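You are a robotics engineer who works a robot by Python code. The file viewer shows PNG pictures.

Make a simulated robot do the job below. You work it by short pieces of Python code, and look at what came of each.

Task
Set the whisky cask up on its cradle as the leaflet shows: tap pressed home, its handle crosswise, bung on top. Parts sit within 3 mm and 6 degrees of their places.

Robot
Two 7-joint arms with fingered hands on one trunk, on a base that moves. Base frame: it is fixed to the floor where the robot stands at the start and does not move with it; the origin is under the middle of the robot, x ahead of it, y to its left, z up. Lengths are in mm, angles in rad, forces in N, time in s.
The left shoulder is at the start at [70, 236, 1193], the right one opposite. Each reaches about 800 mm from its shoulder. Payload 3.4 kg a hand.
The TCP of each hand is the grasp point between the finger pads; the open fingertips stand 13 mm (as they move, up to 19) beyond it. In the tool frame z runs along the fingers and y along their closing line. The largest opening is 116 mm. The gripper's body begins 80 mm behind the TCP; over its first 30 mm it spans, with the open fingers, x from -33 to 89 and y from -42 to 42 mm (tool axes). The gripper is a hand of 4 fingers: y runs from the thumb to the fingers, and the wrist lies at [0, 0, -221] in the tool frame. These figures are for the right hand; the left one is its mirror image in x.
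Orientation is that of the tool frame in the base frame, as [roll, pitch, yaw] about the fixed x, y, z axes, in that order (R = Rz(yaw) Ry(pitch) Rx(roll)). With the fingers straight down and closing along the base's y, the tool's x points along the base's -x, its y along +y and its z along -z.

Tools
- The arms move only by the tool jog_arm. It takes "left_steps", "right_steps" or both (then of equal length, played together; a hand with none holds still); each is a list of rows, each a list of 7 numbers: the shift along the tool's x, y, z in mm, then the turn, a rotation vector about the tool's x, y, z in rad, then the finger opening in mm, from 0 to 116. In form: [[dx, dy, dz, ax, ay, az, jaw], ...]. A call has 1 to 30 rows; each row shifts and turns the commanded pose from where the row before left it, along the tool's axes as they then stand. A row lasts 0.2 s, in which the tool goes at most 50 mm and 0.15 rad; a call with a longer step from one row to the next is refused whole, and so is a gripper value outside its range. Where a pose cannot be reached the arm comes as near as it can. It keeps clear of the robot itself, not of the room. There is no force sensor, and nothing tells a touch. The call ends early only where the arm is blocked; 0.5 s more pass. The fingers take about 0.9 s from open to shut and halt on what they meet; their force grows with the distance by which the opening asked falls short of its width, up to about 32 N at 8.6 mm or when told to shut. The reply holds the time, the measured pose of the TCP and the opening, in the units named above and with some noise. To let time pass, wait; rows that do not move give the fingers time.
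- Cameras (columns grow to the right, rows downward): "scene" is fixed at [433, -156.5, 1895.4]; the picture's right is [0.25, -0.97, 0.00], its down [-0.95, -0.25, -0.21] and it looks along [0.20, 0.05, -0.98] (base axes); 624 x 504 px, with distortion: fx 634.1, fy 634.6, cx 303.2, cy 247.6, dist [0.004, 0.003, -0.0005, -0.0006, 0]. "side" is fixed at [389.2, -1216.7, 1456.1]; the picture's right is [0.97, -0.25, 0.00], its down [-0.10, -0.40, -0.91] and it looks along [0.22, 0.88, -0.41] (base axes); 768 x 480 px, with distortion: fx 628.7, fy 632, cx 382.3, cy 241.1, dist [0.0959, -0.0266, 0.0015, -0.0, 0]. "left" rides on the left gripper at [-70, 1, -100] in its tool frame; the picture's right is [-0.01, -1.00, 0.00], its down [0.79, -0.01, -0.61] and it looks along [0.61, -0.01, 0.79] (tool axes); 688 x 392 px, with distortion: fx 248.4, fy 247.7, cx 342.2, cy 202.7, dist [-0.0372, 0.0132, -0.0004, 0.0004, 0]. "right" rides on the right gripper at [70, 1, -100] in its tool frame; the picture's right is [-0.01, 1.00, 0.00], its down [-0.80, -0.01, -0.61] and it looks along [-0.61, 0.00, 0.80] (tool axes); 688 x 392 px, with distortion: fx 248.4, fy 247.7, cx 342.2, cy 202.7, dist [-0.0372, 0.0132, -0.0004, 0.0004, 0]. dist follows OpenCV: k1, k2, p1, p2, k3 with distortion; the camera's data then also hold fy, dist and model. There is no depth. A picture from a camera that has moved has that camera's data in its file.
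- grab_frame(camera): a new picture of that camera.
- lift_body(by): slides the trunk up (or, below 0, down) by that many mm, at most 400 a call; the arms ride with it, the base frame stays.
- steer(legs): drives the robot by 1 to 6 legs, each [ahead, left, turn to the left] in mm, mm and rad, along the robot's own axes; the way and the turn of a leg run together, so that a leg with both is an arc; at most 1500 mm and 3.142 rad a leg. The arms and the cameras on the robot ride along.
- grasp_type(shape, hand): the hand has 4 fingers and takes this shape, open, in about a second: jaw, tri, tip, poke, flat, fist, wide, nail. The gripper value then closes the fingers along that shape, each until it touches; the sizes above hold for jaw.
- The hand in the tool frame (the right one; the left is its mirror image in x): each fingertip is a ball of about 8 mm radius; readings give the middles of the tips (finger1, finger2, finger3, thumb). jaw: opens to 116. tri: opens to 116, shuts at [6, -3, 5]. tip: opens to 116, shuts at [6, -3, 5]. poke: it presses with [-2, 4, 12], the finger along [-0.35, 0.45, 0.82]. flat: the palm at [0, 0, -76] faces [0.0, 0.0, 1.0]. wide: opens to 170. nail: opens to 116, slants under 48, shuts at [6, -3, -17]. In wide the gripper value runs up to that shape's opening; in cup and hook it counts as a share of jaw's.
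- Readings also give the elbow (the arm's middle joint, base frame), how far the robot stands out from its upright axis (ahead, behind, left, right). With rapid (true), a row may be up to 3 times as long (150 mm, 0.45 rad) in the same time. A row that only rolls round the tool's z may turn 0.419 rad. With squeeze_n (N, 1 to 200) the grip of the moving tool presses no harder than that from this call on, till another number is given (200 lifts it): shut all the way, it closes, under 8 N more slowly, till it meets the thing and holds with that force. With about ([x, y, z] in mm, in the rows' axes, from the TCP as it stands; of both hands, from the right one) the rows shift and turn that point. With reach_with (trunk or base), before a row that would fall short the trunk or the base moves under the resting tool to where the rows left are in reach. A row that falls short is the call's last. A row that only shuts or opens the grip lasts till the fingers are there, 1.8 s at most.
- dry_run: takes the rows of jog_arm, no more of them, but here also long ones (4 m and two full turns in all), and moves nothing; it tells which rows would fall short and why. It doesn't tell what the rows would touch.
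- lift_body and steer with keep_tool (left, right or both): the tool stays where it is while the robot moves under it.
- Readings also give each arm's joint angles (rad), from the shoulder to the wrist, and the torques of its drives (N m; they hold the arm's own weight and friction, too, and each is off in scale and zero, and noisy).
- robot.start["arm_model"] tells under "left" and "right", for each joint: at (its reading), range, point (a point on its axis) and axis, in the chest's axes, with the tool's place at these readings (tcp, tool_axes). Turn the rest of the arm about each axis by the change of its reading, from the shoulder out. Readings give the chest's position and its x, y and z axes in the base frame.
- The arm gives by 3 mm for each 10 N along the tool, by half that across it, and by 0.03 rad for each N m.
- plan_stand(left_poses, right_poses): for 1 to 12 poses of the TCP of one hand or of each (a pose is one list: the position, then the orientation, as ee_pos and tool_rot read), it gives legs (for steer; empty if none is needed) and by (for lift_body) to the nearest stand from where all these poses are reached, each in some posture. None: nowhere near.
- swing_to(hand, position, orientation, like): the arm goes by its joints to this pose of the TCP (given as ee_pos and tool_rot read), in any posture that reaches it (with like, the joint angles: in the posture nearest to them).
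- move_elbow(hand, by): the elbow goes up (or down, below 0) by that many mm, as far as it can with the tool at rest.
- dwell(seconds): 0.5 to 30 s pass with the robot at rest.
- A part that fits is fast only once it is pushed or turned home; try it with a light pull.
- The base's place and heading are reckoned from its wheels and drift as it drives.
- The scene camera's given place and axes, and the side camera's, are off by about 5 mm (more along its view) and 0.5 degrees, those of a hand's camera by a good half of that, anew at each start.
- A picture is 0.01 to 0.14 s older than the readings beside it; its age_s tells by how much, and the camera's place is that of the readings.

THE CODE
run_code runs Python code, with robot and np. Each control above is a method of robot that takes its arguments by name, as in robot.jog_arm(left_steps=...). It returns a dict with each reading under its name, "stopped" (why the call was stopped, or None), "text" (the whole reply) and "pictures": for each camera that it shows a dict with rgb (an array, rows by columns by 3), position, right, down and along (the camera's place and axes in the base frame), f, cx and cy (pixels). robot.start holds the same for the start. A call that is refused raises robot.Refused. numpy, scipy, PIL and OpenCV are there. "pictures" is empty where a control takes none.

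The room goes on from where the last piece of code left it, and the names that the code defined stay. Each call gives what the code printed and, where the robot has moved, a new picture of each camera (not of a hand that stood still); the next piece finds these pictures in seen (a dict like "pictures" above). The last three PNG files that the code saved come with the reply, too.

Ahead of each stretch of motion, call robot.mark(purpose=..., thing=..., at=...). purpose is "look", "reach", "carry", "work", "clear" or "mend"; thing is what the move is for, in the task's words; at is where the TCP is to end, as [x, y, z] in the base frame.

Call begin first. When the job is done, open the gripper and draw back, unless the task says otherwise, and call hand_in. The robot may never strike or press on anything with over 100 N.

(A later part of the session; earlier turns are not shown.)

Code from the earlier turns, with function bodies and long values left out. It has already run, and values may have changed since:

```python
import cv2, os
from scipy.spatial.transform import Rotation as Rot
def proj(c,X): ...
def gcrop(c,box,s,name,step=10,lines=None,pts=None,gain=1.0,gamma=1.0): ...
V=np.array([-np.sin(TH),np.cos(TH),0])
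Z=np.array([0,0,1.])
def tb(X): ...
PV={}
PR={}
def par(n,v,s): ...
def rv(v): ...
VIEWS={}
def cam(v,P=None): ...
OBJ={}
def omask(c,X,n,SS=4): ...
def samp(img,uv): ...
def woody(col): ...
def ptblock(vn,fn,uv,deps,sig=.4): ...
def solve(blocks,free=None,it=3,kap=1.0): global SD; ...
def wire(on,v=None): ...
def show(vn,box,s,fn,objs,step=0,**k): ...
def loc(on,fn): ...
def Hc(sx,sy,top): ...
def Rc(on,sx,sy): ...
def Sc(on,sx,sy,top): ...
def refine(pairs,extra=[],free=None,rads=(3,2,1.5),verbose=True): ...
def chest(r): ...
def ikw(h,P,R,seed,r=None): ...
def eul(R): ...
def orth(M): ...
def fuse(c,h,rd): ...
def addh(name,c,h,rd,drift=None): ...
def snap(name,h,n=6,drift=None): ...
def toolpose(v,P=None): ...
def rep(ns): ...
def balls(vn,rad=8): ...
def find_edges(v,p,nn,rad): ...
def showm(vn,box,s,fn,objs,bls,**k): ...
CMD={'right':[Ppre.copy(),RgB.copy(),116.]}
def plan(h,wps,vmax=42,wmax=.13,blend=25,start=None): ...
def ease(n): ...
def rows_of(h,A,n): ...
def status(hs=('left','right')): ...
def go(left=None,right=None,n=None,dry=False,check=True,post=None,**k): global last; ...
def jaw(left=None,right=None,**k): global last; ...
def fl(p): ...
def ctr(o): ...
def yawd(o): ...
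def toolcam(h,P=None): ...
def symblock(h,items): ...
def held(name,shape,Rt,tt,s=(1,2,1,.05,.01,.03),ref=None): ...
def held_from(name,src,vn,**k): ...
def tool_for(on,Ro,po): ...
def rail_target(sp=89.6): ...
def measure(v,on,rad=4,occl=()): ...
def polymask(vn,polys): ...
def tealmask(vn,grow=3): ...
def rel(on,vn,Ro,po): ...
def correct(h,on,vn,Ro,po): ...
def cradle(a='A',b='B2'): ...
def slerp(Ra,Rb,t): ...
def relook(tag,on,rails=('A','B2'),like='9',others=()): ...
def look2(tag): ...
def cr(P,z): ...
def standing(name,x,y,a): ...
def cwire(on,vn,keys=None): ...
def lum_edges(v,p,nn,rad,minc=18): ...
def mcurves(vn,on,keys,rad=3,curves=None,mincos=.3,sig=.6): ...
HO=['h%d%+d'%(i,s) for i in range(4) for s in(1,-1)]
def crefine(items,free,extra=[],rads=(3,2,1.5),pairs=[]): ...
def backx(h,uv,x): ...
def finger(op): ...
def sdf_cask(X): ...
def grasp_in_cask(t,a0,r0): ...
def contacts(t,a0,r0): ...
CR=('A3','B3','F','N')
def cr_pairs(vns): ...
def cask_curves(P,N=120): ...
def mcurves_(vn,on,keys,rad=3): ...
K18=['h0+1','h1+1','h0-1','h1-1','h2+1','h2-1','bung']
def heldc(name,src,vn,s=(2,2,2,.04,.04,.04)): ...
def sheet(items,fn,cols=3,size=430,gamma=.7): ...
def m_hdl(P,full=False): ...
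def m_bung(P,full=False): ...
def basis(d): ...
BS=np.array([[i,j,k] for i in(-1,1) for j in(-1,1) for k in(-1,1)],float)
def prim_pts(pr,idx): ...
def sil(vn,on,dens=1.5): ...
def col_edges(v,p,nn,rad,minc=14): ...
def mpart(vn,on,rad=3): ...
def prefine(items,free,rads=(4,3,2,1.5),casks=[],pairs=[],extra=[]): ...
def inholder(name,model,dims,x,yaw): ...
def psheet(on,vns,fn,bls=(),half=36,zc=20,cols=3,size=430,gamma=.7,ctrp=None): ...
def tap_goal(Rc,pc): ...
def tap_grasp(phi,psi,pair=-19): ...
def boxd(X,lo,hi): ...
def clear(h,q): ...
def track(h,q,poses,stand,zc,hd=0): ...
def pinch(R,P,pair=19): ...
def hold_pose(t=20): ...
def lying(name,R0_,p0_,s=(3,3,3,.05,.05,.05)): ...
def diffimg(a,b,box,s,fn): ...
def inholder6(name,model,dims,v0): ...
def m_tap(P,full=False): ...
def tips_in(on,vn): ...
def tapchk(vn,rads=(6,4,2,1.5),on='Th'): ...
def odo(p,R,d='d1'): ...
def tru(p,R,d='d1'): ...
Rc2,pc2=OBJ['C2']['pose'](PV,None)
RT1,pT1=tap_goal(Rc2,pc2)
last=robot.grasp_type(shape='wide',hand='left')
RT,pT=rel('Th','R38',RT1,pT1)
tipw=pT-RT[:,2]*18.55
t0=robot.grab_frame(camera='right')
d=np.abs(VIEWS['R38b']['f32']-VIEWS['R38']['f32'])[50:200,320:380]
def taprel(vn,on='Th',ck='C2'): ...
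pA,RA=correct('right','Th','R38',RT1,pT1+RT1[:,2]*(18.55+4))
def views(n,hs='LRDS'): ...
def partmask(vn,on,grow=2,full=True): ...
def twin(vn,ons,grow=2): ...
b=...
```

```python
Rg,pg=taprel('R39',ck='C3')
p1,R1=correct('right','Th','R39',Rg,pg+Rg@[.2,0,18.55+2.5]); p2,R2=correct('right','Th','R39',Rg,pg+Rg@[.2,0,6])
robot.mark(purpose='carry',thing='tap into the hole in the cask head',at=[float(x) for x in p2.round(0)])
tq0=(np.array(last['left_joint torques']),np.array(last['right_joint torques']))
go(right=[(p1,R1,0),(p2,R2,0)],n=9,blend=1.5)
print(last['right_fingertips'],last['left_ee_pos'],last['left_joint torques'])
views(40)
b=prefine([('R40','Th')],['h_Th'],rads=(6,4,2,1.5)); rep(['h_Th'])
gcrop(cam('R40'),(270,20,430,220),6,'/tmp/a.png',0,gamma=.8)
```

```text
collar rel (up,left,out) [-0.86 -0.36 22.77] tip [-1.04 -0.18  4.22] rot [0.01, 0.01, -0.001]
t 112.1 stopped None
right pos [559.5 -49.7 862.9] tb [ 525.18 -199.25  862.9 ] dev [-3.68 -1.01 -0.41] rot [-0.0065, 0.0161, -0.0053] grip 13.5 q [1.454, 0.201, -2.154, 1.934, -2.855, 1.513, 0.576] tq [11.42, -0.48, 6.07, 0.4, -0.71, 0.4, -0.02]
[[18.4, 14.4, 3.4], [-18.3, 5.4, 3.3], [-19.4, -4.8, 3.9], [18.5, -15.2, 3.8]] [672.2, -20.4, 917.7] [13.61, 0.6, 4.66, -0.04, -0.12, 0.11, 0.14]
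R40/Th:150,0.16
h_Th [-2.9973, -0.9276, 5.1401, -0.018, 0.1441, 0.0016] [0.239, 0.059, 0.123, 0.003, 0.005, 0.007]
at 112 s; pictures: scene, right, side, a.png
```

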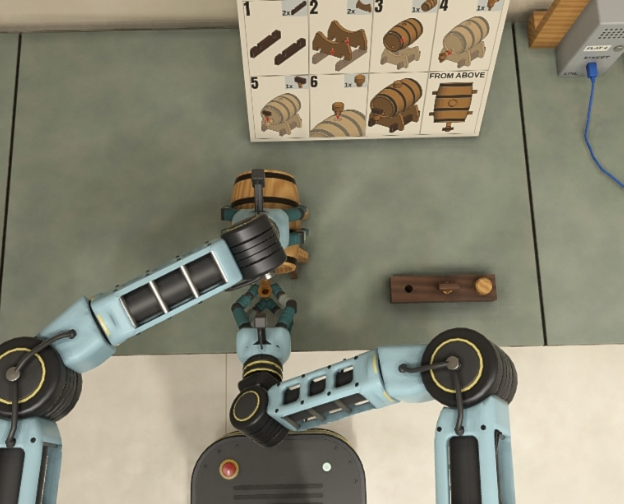

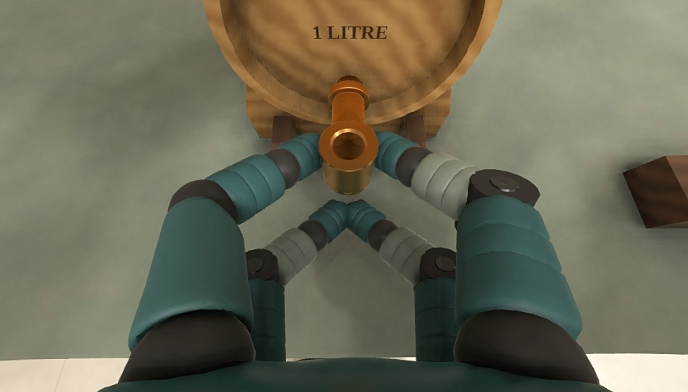

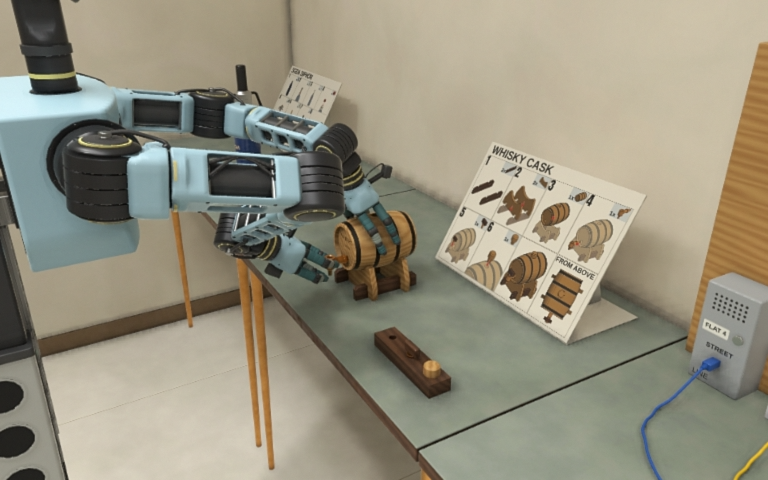

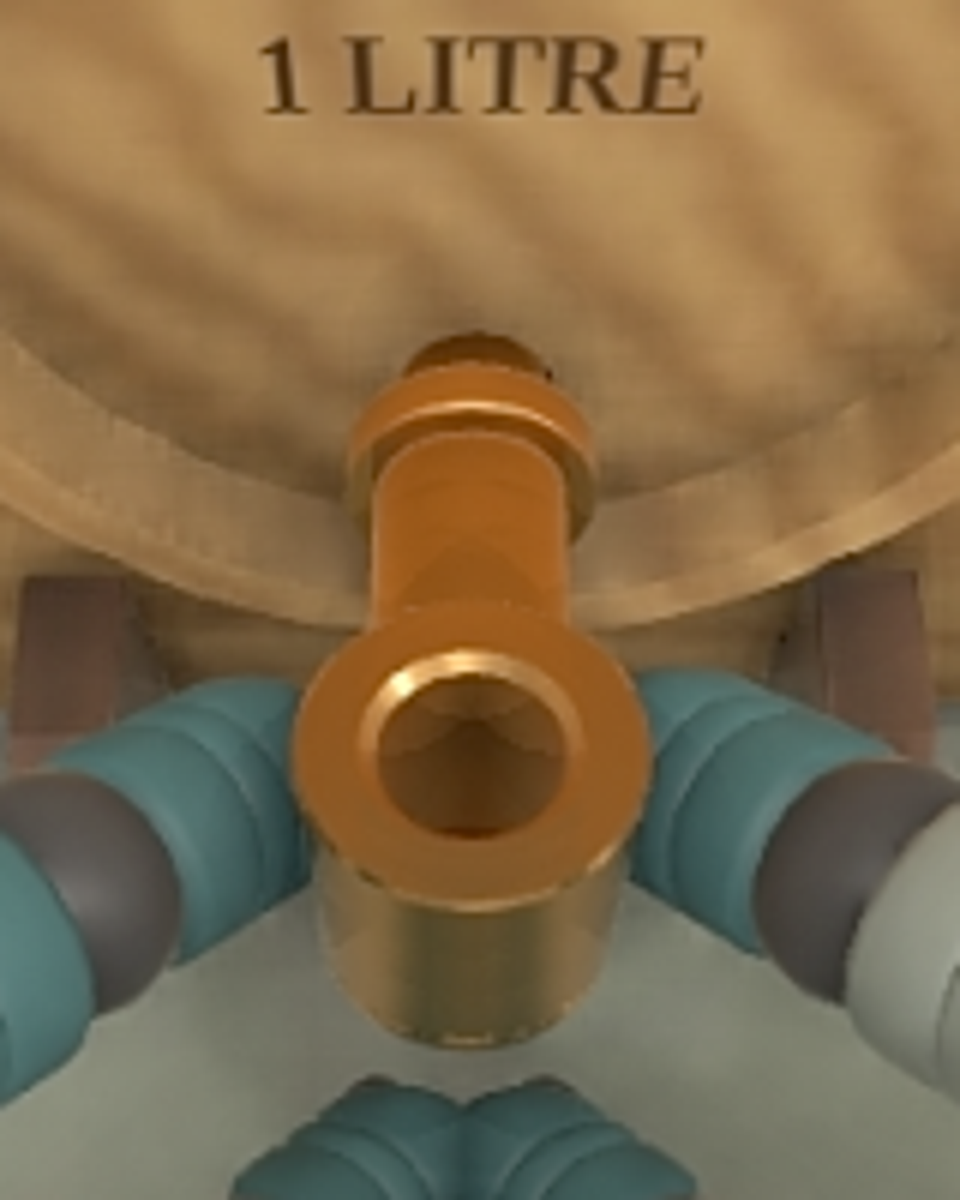

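```python
def tapfit(n,on='Th',ck='C3',free=None,rads=(4,3,2,1.5)):
    R_,D_,S_,L_=['%s%d'%(a,n) for a in 'RDSL']
    for v in(R_,D_,S_): twin(v,[on],2 if v==R_ else 1)
    polymask(D_+'x',[[(250,150),(400,150),(400,205),(345,218),(330,222),(250,222)]]); polymask(S_+'x',[[(0,215),(250,210),(250,165),(268,165),(268,205),(300,210),(300,300),(0,420)]])
    return prefine([(R_,on),(D_,on)],free or ['h_'+on,'n_'+R_,'n_'+L_,'p_'+ck],rads=rads,casks=[(R_+'x',ck,['rim']),(L_,ck,K18),(D_+'x',ck,HO),(S_+'x',ck,HO)])
# hide the spigot part that is in the hole
polymask('R40',[[(335,40),(365,40),(365,80),(335,80)]]); polymask('D40',[[(345,250),(360,250),(360,270),(345,270)]])
b=tapfit(40); rep(['h_Th','n_R40','p_C3']); Rg,pg=taprel('R40',ck='C3')
p2,R2=correct('right','Th','R40',Rg,pg+Rg@[0,0,-4])
print(Rg.T@(p2-CMD['right'][0]))
robot.mark(purpose='work',thing='press the tap home',at=[float(x) for x in p2.round(0)])
go(right=[(CMD['right'][0]-Rg[:,2]*10.5,CMD['right'][1],0)],n=6)
print(last['right_fingertips'],last['left_ee_pos'],last['left_joint torques'])
views(41)
gcrop(cam('R41'),(270,20,430,220),6,'/tmp/a.png',0,gamma=.8)
```

```text
R40/Th:146,0.11 D40/Th:56,0.21 R40x/C3:27,0.15 L40/C3:156,0.24 D40x/C3:238,0.20 S40x/C3:130,0.12
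h_Th [-3.0351, -0.9351, 5.1629, -0.0183, 0.1463, 0.0] [0.22, 0.059, 0.111, 0.003, 0.005, 0.007]
n_R40 [-0.5966, -0.6677, 0.2884, 0.0003, -0.0003, -0.0003] [0.129, 0.208, 0.242, 0.001, 0.001, 0.001]
p_C3 [-0.6992, 0.291, -0.2981, 0.0014, 0.0027, 0.0007] [0.22, 0.185, 0.107, 0.001, 0.002, 0.002]
collar rel (up,left,out) [0.2  0.39 7.37] tip [  0.19   0.27 -11.18] rot [-0.006, 0.001, -0.002]
[ -0.24  -0.67 -11.38]
t 114.1 stopped None
right pos [570.2 -47.  862.2] tb [ 536.21 -199.54  862.2 ] dev [-3.11 -1.09 -1.08] rot [-0.0065, 0.0161, -0.0053] grip 12.9 q [1.457, 0.202, -2.149, 1.902, -2.852, 1.482, 0.562] tq [11.81, -1.76, 6.72, 0.42, -0.82, 0.24, -0.06]
[[18.9, 13.1, 3.2], [-18.3, 5.4, 3.3], [-19.4, -4.8, 3.9], [18.4, -13.4, 2.7]] [672.2, -20.4, 917.8] [13.58, 0.1, 4.71, 0.0, -0.01, 0.11, 0.17]
at 114 s; pictures: scene, right, side, a.png
```

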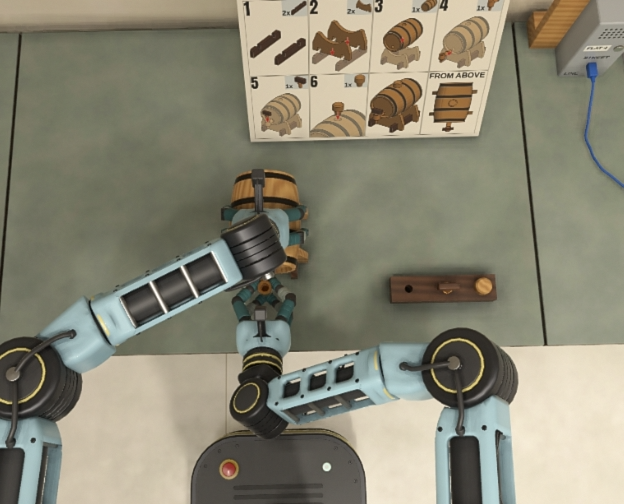

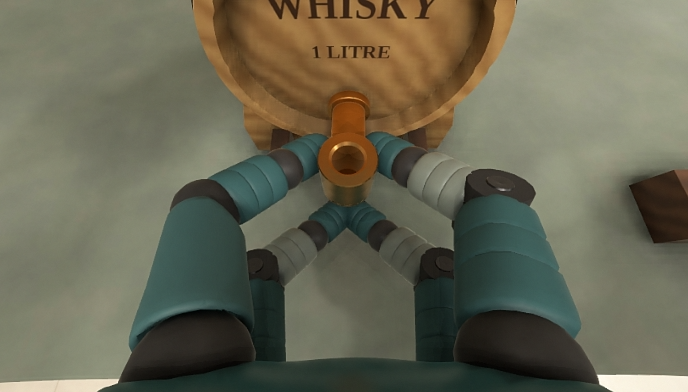

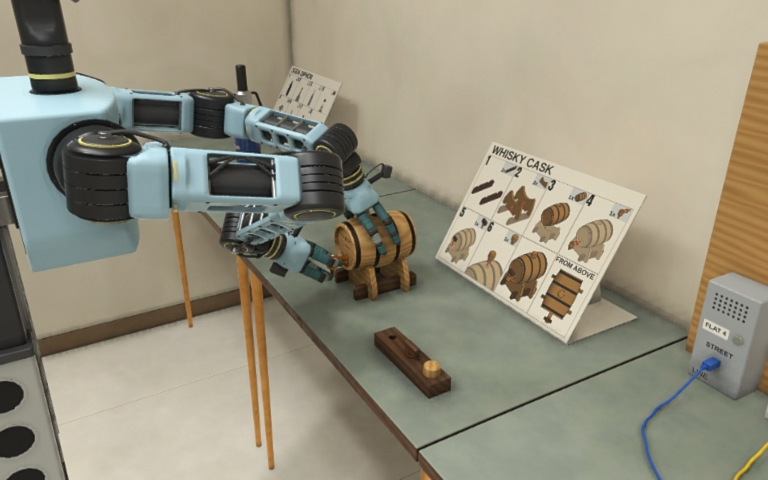

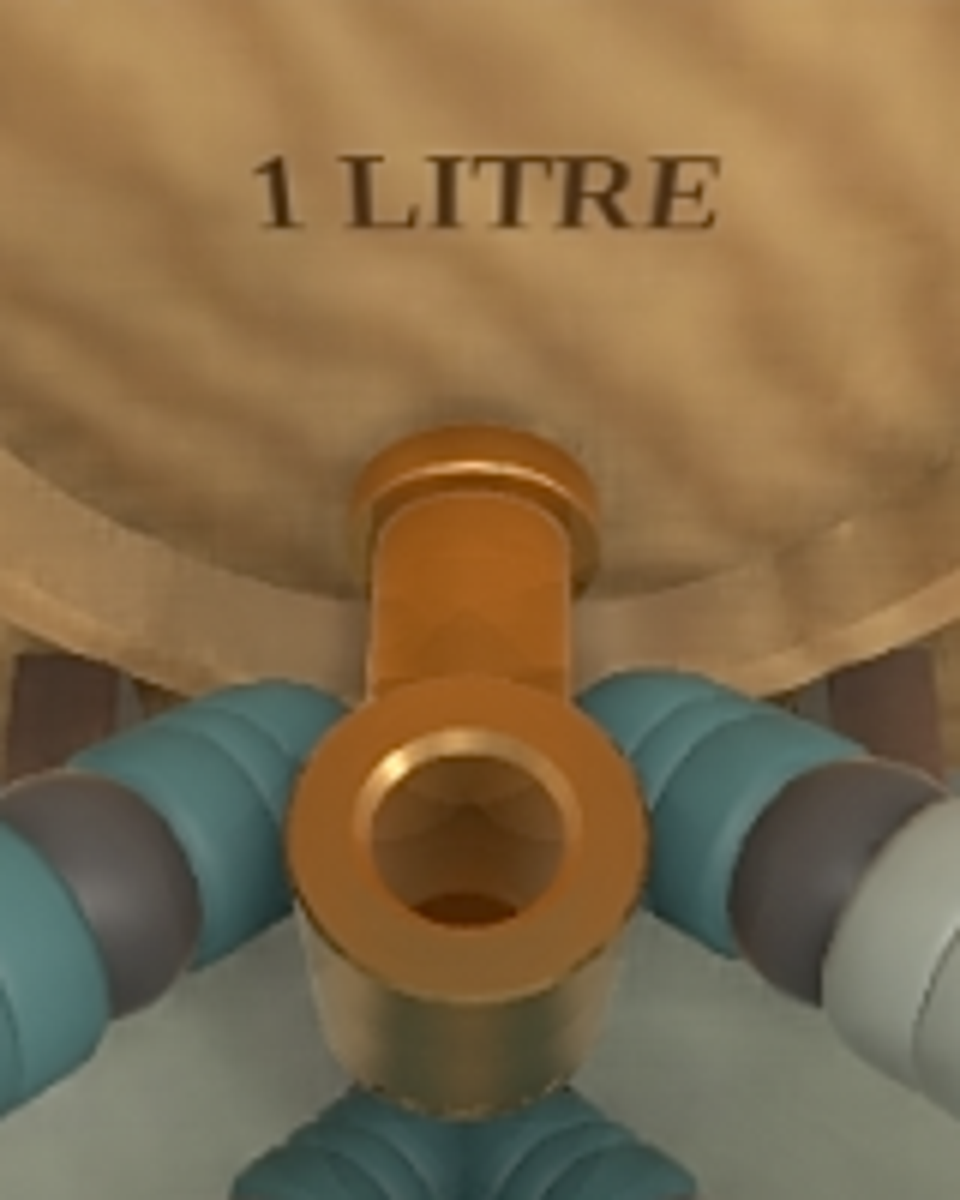

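```python
PR['h_Th']=(PV['h_Th'].copy(),np.array([4,4,6,.06,.06,.06])); a,t=OBJ['Th']['inhand'](PV)
PV['h_Th']=PV['h_Th']+[0.7,0,5,0,0,0]
b=prefine([('R41','Th')],['h_Th'],rads=(8,6,4,2,1.5))
polymask('R41',[[(335,40),(365,40),(365,86),(335,86)]]); polymask('D41',[[(346,250),(360,250),(360,270),(346,270)]])
b=tapfit(41); rep(['h_Th','n_R41','p_C3']); Rg,pg=taprel('R41',ck='C3'); print(tips_in('Th','R41'))
psheet('Th',['R41','D41','S41'],'/tmp/a.png',b,half=36,zc=18,size=520)
```

```text
R41/Th:153,0.13
R41/Th:153,0.14 D41/Th:49,0.24 R41x/C3:34,0.12 L41/C3:157,0.25 D41x/C3:237,0.20 S41x/C3:128,0.12
h_Th [-2.4103, -1.136, 10.1208, -0.037, 0.1238, -0.0004] [0.275, 0.066, 0.153, 0.003, 0.008, 0.007]
n_R41 [-0.5662, -0.1224, 0.4732, 0.0001, -0.0003, 0.0] [0.128, 0.205, 0.243, 0.001, 0.001, 0.001]
p_C3 [-0.7016, 0.1944, -0.321, -0.0002, 0.0028, 0.0006] [0.216, 0.185, 0.106, 0.001, 0.002, 0.002]
collar rel (up,left,out) [-0.23  0.28  1.63] tip [  0.2   -0.16 -16.91] rot [-0.024, -0.023, -0.002]
[[  0.68 -12.45  22.71]
 [-29.99  -5.75  44.1 ]
 [-31.3    4.43  44.62]
 [  0.39  14.    24.42]]
at 114 s; pictures: a.png
```

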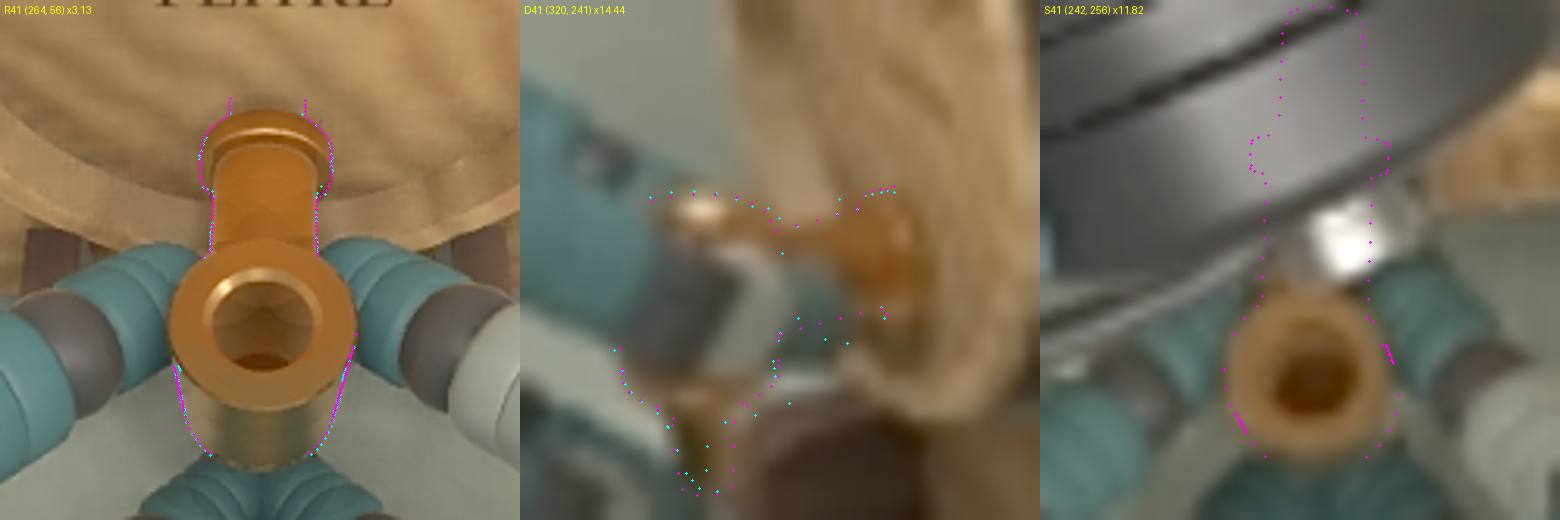

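```python
Rt,pt=toolpose('R41'); mid=pt+Rt@[18.8,0,3.6]; print(Rg.T@(mid-pg))
def tipto(x,y,z): return CMD0[0]+(pg+Rg@[x,y,z]-mid)
CMD0=[CMD['right'][0].copy(),CMD['right'][1].copy()]
robot.mark(purpose='work',thing='press the tap home with the fingertips on its body',at=[float(x) for x in tipto(0,0,47).round(0)])
jaw(right=32)
go(right=[(tipto(0,0,58),CMD0[1],32)],n=4,post={'right':0})
print(last['right_fingertips'])
views(42)
gcrop(cam('R42'),(270,0,430,200),6,'/tmp/a.png',0,gamma=.8)
```

```text
[-0.46  1.48 24.55]
t 115.4 stopped None
right pos [571.5 -45.9 861.2] tb [ 537.76 -198.84  861.2 ] dev [-1.81  0.01 -2.08] rot [-0.0065, 0.0161, -0.0053] grip 31.6 q [1.459, 0.202, -2.147, 1.901, -2.85, 1.48, 0.56] tq [10.68, -0.81, 5.66, 0.87, -0.57, 0.4, -0.01]
t 118.4 stopped None
right pos [538.4 -56.  863.6] tb [ 503.16 -199.6   863.6 ] dev [-3.02  0.13 -0.25] rot [-0.0065, 0.0161, -0.0053] grip 0.0 q [1.442, 0.195, -2.157, 1.993, -2.866, 1.581, 0.599] tq [10.08, -1.17, 5.62, 1.08, -0.54, 0.41, 0.04]
[[18.8, 6.8, 6.6], [-19.2, 8.8, 4.9], [-18.7, -4.6, 5.2], [18.1, -5.4, 5.3]]
at 118 s; pictures: scene, right, side, a.png
```

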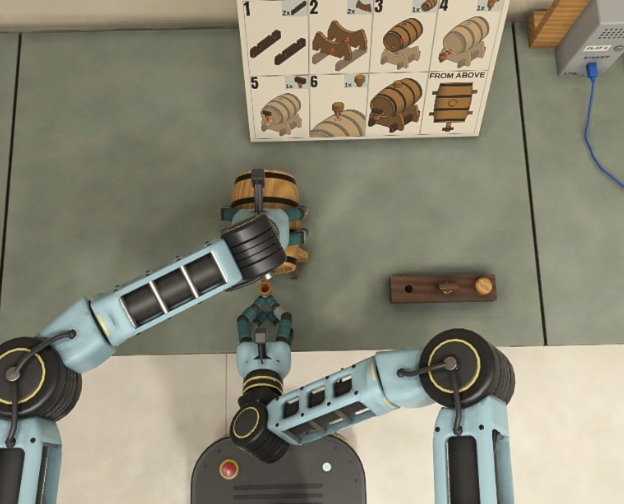

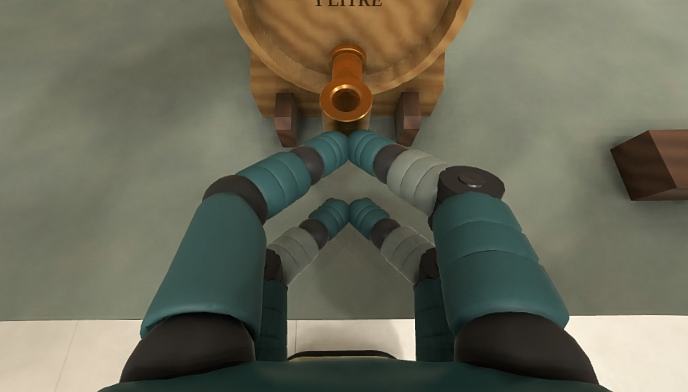

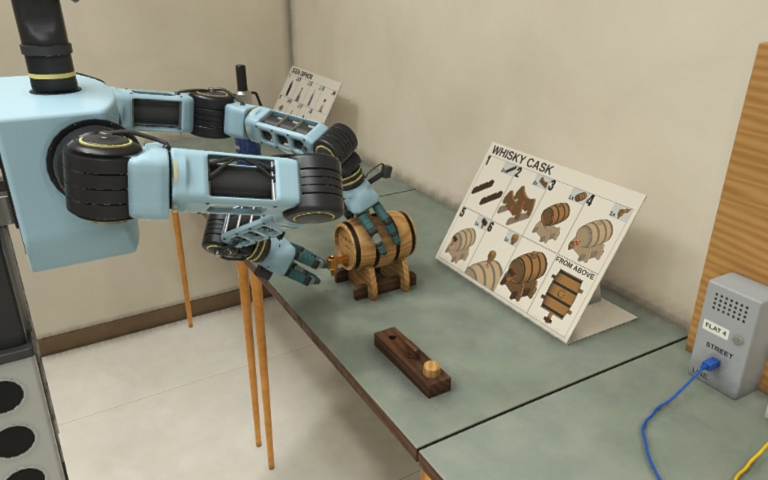

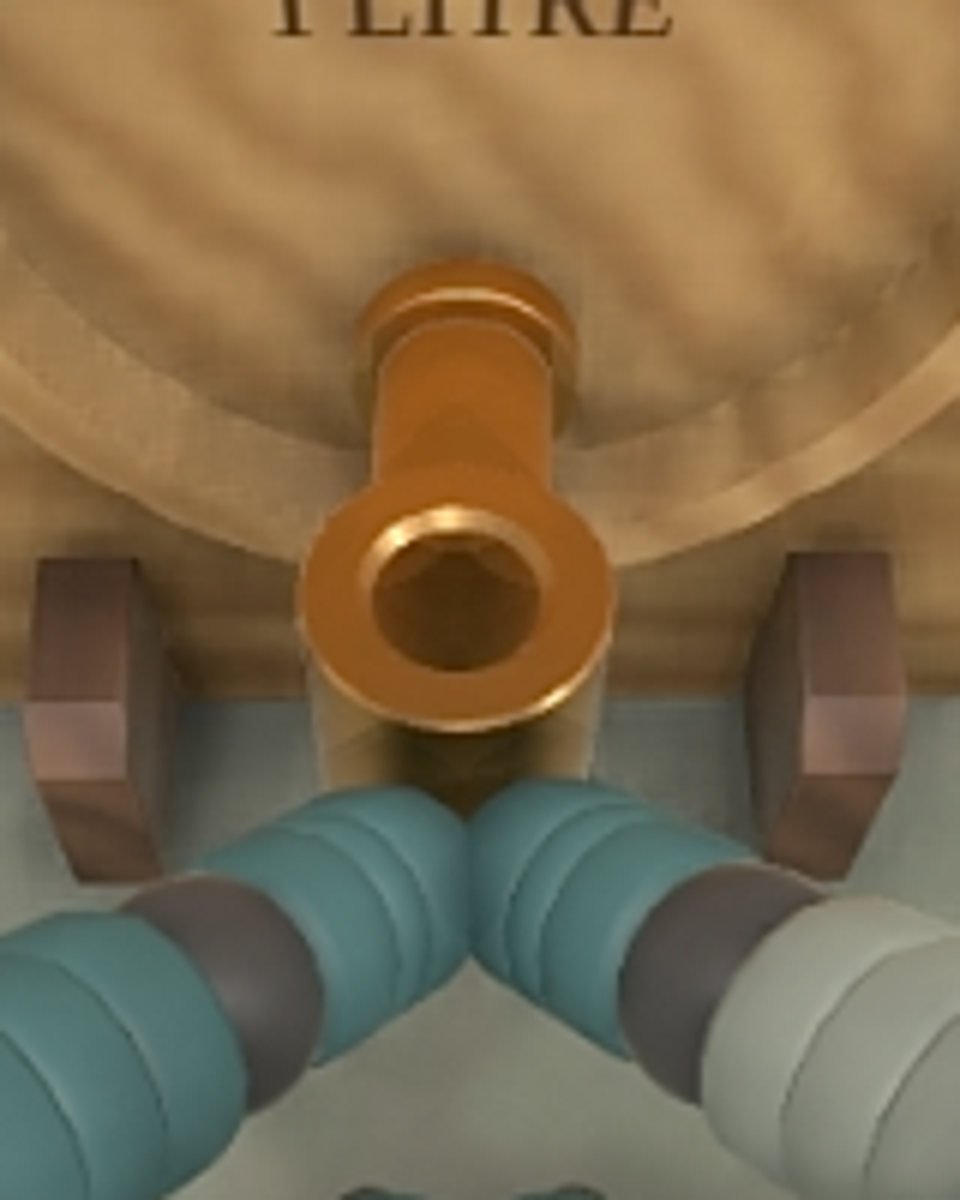

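```python
def oncask(name,ck,v0,s=(.4,.4,2,.04,.04,.06)):
    par('p_'+name,v0,s); PR['p_'+name]=(np.array([0,0,v0[2],0,0,0.]),np.array(s,float))
    def pose(P,v=None):
        Rc,pc=OBJ[ck]['pose'](P,v); k=P['p_'+name]; return Rc@rv(k[3:]),pc+Rc@(np.array([-P['cask'][5],0,P['cask'][0]-P['cask'][4]])+k[:3])
    OBJ[name]=dict(model=m_tap,pose=pose,deps=['p_'+name,'tapd']+OBJ[ck]['deps'])
oncask('T3','C3',[0,0,1.6,-.02,-.02,0])
def tapfit2(n,on,ck,rads=(4,3,2,1.5),S=True):
    R_,D_,S_,L_=['%s%d'%(a,n) for a in 'RDSL']
    for v in(R_,D_,S_): twin(v,[on],2 if v==R_ else 1)
    polymask(D_+'x',[[(250,150),(400,150),(400,205),(345,218),(330,222),(250,222)]]); polymask(S_+'x',[[(0,215),(250,210),(250,165),(268,165),(268,205),(300,210),(300,300),(0,420)]]); polymask(S_,[[(230,240),(300,240),(300,281),(230,281)]])
    return prefine([(R_,on),(D_,on)]+([(S_,on)] if S else []),['p_'+on,'n_'+R_,'n_'+L_,'p_'+ck],rads=rads,casks=[(R_+'x',ck,['rim']),(L_,ck,K18),(D_+'x',ck,HO),(S_+'x',ck,HO)])
b=tapfit2(42,'T3','C3'); rep(['p_T3','p_C3','n_R42']); Rg,pg=taprel('R42','T3','C3'); print(tips_in('T3','R42'))
psheet('T3',['R42','D42','S42'],'/tmp/a.png',b,half=36,zc=18,size=520)
```

```text
R42/T3:151,0.09 D42/T3:75,0.28 S42/T3:46,0.08 R42x/C3:16,0.14 L42/C3:157,0.25 D42x/C3:271,0.19 S42x/C3:130,0.13
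p_T3 [-0.5108, 0.0987, 2.2033, -0.0229, -0.069, -0.0061] [0.252, 0.137, 0.186, 0.003, 0.005, 0.006]
p_C3 [-0.6323, 0.2999, -0.3065, 0.0002, 0.002, 0.0005] [0.214, 0.161, 0.099, 0.001, 0.001, 0.002]
n_R42 [-0.2146, -0.2979, 0.5287, 0.0002, -0.0003, -0.0002] [0.168, 0.172, 0.263, 0.001, 0.001, 0.001]
collar rel (up,left,out) [-0.51  0.1   2.2 ] tip [  0.77  -0.33 -16.3 ] rot [-0.023, -0.069, -0.006]
[[  3.93  -7.39  51.57]
 [-25.17 -10.52  75.94]
 [-25.06   2.89  75.9 ]
 [  4.07   4.75  53.48]]
at 118 s; pictures: a.png
```

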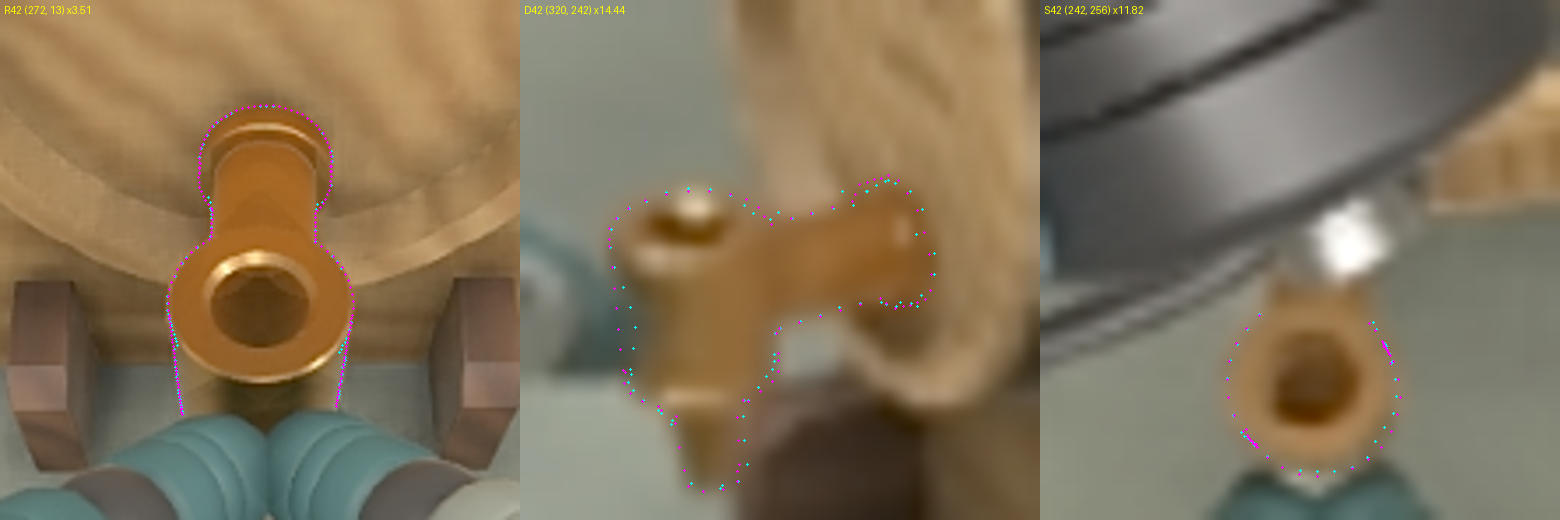

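```python
def rows(hd,jaws=None,**k):
    """hd: hand -> list of world shifts"""
    global last
    kw={}
    for h,ds in hd.items():
        kw[h+'_steps']=[[round(float(x),3) for x in CMD[h][1].T@d]+[0,0,0,float(CMD[h][2] if not jaws or h not in jaws else jaws[h][i])] for i,d in enumerate(ds)]
    last=robot.jog_arm(**kw,**k)
    for h,ds in hd.items(): CMD[h][0]=CMD[h][0]+np.sum(ds,0); CMD[h][2]=kw[h+'_steps'][-1][6]
    if last['stopped']: print(last['text'])
    status(list(hd))
ax=-Rg[:,2]; CL0=CMD['left'][0].copy(); CR0=CMD['right'][0].copy()
status()
rows({'right':[ax*a+Z*b for a,b in zip([1.5,2,2.2,2.2,1.8,1.3],[-.8,-.2,0,.2,.2,0])],'left':[-ax*a for a in [0,0,.3,.7,.8,.7]]})
print(last['right_fingertips'],last['left_fingertips'])
views(43)
PR['p_C3']=(np.zeros(6),np.array([2,2,4,.03,.03,.03]))
b=tapfit2(43,'T3','C3',rads=(6,4,3,2,1.5)); rep(['p_T3','p_C3','n_R43','n_L43']); Rg,pg=taprel('R43','T3','C3'); print(tips_in('T3','R43'))
psheet('T3',['R43','D43','S43'],'/tmp/a.png',b,half=36,zc=18,size=520)
```

```text
t 118.4 stopped None
left pos [672.2 -20.3 917.8] tb [ 641.63 -201.44  917.8 ] dev [-1.6   0.83  0.4 ] rot [0.0033, -0.0005, -0.0021] grip 105.7 q [1.417, 0.134, -1.576, 1.232, -2.073, 1.319, -0.428] tq [13.47, 0.44, 4.54, -0.03, -0.06, 0.15, 0.14]
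right pos [538.4 -56.  863.6] tb [ 503.16 -199.6   863.6 ] dev [-3.02  0.13 -0.25] rot [-0.0065, 0.0161, -0.0053] grip 0.0 q [1.442, 0.195, -2.157, 1.993, -2.866, 1.581, 0.599] tq [10.08, -1.17, 5.62, 1.08, -0.54, 0.41, 0.04]
t 120.3 stopped None
right pos [544.7 -54.5 862.8] tb [ 509.63 -199.86  862.8 ] dev [-7.33 -1.27 -0.42] rot [-0.0046, 0.0156, -0.0078] grip 0.0 q [1.456, 0.185, -2.168, 1.974, -2.854, 1.559, 0.609] tq [14.23, 0.85, 7.29, -4.25, -2.1, 0.78, -0.07]
left pos [672.2 -19.9 918.1] tb [ 641.74 -201.06  918.1 ] dev [0.81 1.88 0.69] rot [0.0058, -0.0102, -0.0041] grip 105.8 q [1.419, 0.14, -1.578, 1.243, -2.082, 1.314, -0.422] tq [8.43, -2.11, 2.84, 3.63, 2.58, 1.69, 0.23]
[[18.4, 6.4, 6.1], [-19.1, 7.6, 4.2], [-18.6, -4.6, 3.7], [18.1, -4.1, 4.2]] [[-19.8, 59.3, 4.8], [19.5, 61.7, 5.0], [18.4, -62.6, 5.2], [-19.4, -59.2, 5.3]]
R43/T3:154,0.13 D43/T3:73,0.18 S43/T3:42,0.04 R43x/C3:18,0.18 L43/C3:151,0.26 D43x/C3:272,0.18 S43x/C3:131,0.14
p_T3 [0.0485, 0.0089, 0.5463, -0.0073, -0.0363, -0.0174] [0.259, 0.138, 0.201, 0.004, 0.005, 0.006]
p_C3 [-0.2782, 0.657, -2.0916, -0.0024, -0.0242, 0.0006] [0.216, 0.166, 0.101, 0.001, 0.001, 0.002]
n_R43 [-0.2267, -0.2794, 0.2958, 0.0002, -0.0002, -0.0002] [0.167, 0.174, 0.269, 0.001, 0.001, 0.001]
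n_L43 [-1.2603, -0.3448, -0.015, 0.0, -0.0, -0.0004] [0.1, 0.19, 0.222, 0.001, 0.001, 0.001]
collar rel (up,left,out) [0.05 0.01 0.55] tip [  0.72  -0.13 -17.99] rot [-0.007, -0.036, -0.017]
[[  2.72  -6.45  51.01]
 [-26.03  -8.75  75.07]
 [-25.56   3.46  75.46]
 [  3.43   4.02  52.95]]
at 120 s; pictures: scene, right, side, a.png
```

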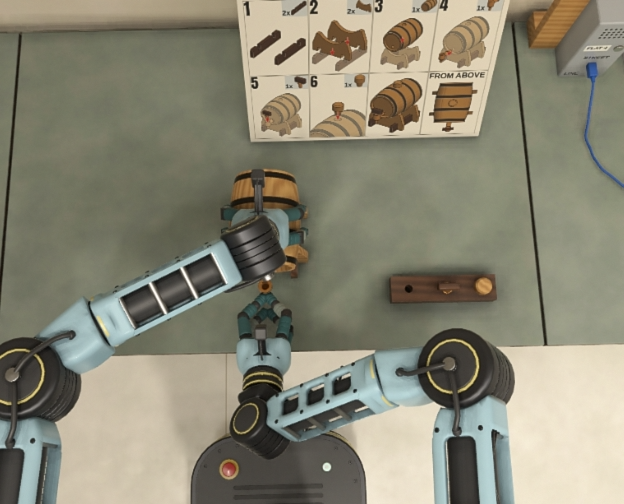

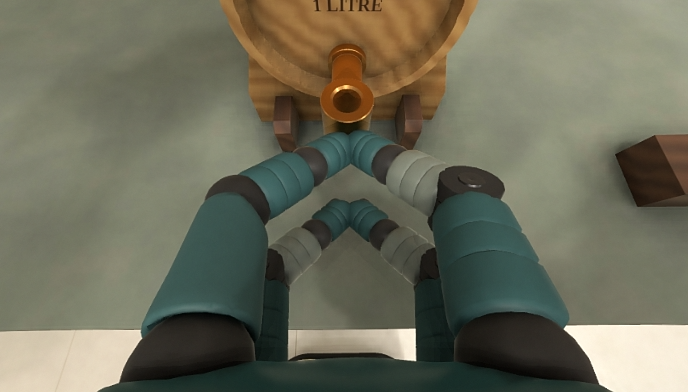

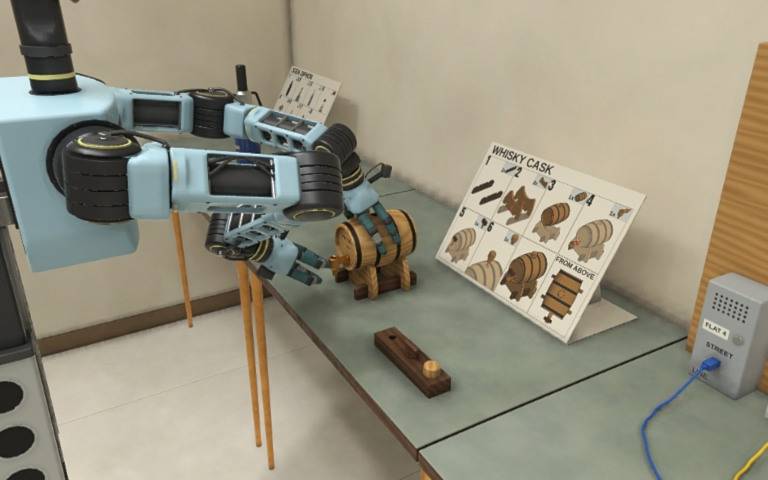

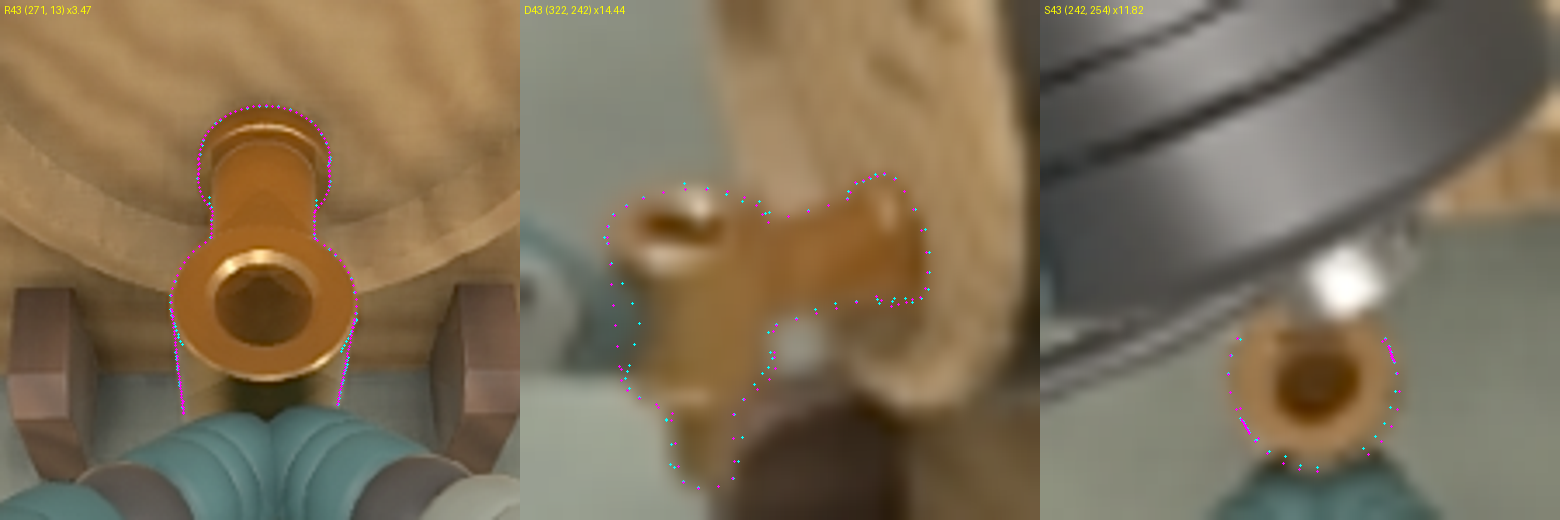

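```python
rows({'right':[ax*a+Z*b for a,b in zip([0,.6,1.2,1.3,1.1,.6],[.2,.4,.4,.3,.2,0])],'left':[-ax*a-Z*b for a,b in zip([0,.3,.6,.7,.6,.3],[1,1.2,.8,.6,.4,0])]})
print(last['right_fingertips'],last['left_fingertips'])
views(44)
b=tapfit2(44,'T3','C3',rads=(4,3,2,1.5)); rep(['p_T3','p_C3','n_R44','n_L44']); Rg,pg=taprel('R44','T3','C3'); print(tips_in('T3','R44'))
psheet('T3',['R44','D44','S44'],'/tmp/a.png',b,half=36,zc=18,size=520)
```

```text
t 121.8 stopped None
right pos [546.7 -54.3 864.8] tb [ 511.61 -200.21  864.8 ] dev [-9.97 -2.33  0.09] rot [-0.0031, 0.016, -0.0043] grip 0.0 q [1.459, 0.188, -2.166, 1.972, -2.848, 1.553, 0.604] tq [18.74, 3.56, 8.89, -7.34, -3.52, 1.39, -0.13]
left pos [672.4 -19.7 917.7] tb [ 641.98 -200.92  917.7 ] dev [3.43 2.74 4.28] rot [0.0076, -0.0097, -0.0033] grip 105.0 q [1.417, 0.136, -1.578, 1.232, -2.082, 1.312, -0.428] tq [2.0, -4.71, 0.05, 4.81, 4.38, 2.55, 0.29]
[[18.4, 6.4, 6.1], [-19.1, 7.6, 4.2], [-18.6, -4.6, 3.7], [18.1, -4.1, 4.2]] [[-19.8, 59.3, 4.8], [19.5, 61.7, 5.0], [18.4, -62.6, 5.2], [-20.3, -58.8, 5.4]]
R44/T3:149,0.19 D44/T3:71,0.19 S44/T3:35,0.04 R44x/C3:19,0.31 L44/C3:148,0.27 D44x/C3:273,0.18 S44x/C3:131,0.12
p_T3 [-0.0967, -0.0446, 0.6475, 0.0026, -0.0047, -0.019] [0.262, 0.145, 0.218, 0.004, 0.006, 0.006]
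p_C3 [-0.4293, 0.9176, -2.6951, 0.0002, -0.0212, -0.0004] [0.215, 0.165, 0.101, 0.001, 0.002, 0.002]
n_R44 [-1.0822, -0.5834, -0.1804, 0.0002, -0.0002, -0.0003] [0.176, 0.17, 0.272, 0.001, 0.001, 0.001]
n_L44 [-1.1837, -0.2771, -0.0247, 0.0, -0.0001, -0.0004] [0.101, 0.19, 0.221, 0.001, 0.001, 0.001]
collar rel (up,left,out) [-0.1  -0.04  0.65] tip [ -0.01   0.   -17.9 ] rot [0.003, -0.005, -0.019]
[[  2.31  -6.05  50.81]
 [-27.23  -8.1   73.93]
 [-26.77   4.11  74.2 ]
 [  2.96   4.44  52.67]]
at 122 s; pictures: scene, side, a.png
```

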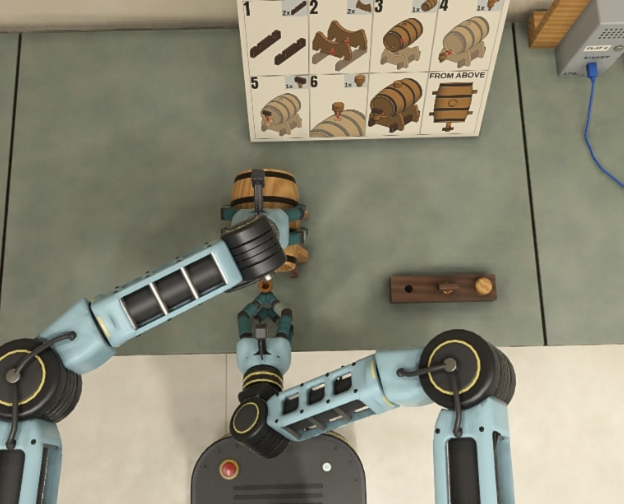

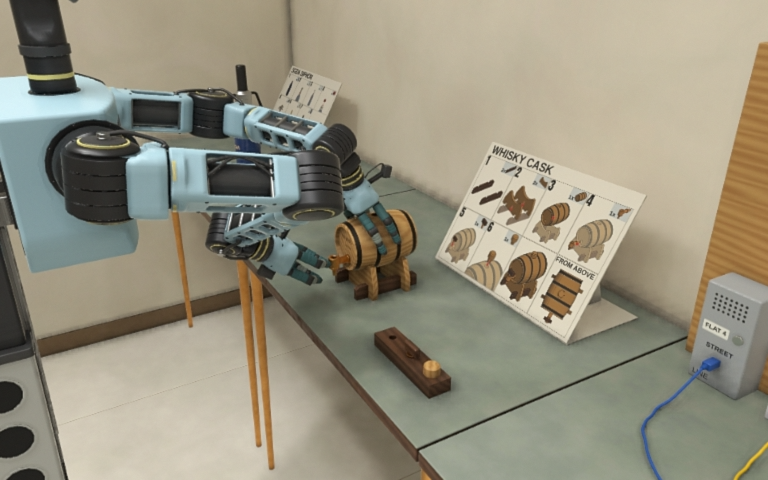

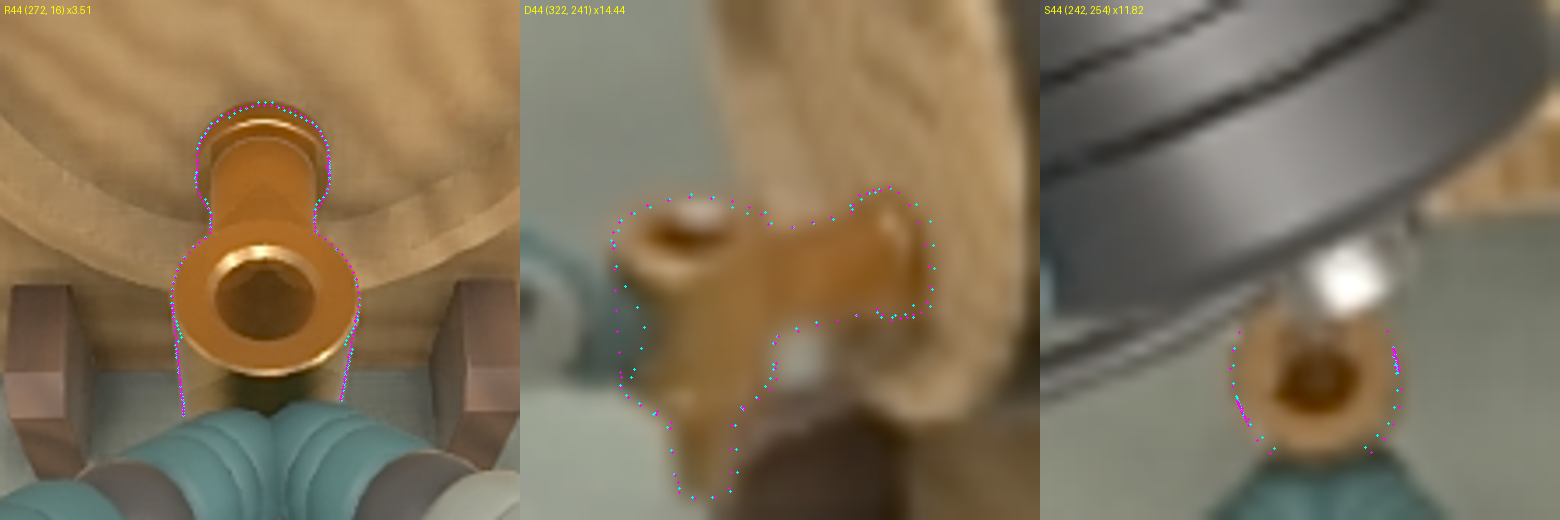

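```python
go(right=[(CR0+Z*1.5,CMD['right'][1],0)],left=[(CL0-ax*.7,CMD['left'][1],95)],n=5)
views(45)
b=tapfit2(45,'T3','C3',rads=(6,4,3,2,1.5)); rep(['p_T3','p_C3','n_R45','n_L45']); Rg,pg=taprel('R45','T3','C3'); print(tips_in('T3','R45'))
psheet('T3',['R45','D45','S45'],'/tmp/a.png',b,half=36,zc=18,size=520)
show('D45',(320,250,430,310),12,'/tmp/b.png',list(CR),gamma=.7)
```

```text
t 123.6 stopped None
left pos [672.6 -18.7 917.6] tb [ 642.45 -200.01  917.6 ] dev [-0.52  2.61  0.19] rot [0.0022, 0.0034, -0.0001] grip 105.0 q [1.419, 0.136, -1.574, 1.234, -2.07, 1.321, -0.428] tq [12.49, 0.26, 3.94, 0.04, 0.13, 0.33, 0.12]
right pos [540.3 -55.7 864.9] tb [ 505.07 -199.83  864.9 ] dev [-1.12  0.43 -0.45] rot [-0.0051, 0.0133, -0.0045] grip 0.0 q [1.457, 0.187, -2.164, 1.997, -2.852, 1.581, 0.611] tq [9.87, -0.58, 5.45, 1.41, -0.59, 0.47, 0.05]
R45/T3:151,0.10 D45/T3:72,0.21 S45/T3:44,0.09 R45x/C3:18,0.15 L45/C3:154,0.27 D45x/C3:271,0.18 S45x/C3:130,0.14
p_T3 [-0.0985, -0.0137, 0.6415, 0.0021, -0.0224, -0.018] [0.259, 0.144, 0.199, 0.004, 0.005, 0.005]
p_C3 [-0.798, 0.9528, -0.3179, 0.0028, 0.0038, 0.0019] [0.215, 0.161, 0.1, 0.001, 0.002, 0.002]
n_R45 [-0.6488, -0.2183, 0.3327, 0.0001, -0.0002, -0.0] [0.174, 0.168, 0.268, 0.001, 0.001, 0.001]
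n_L45 [-1.38, -0.8007, -0.342, -0.0, -0.0001, -0.0003] [0.099, 0.185, 0.222, 0.001, 0.001, 0.001]
collar rel (up,left,out) [-0.1  -0.01  0.64] tip [  0.32   0.02 -17.9 ] rot [0.002, -0.022, -0.018]
[[  1.65  -5.33  53.91]
 [-28.11  -7.32  76.75]
 [-27.64   4.89  77.01]
 [  2.29   5.17  55.76]]
at 124 s; pictures: scene, right, side, a.png, b.png
```

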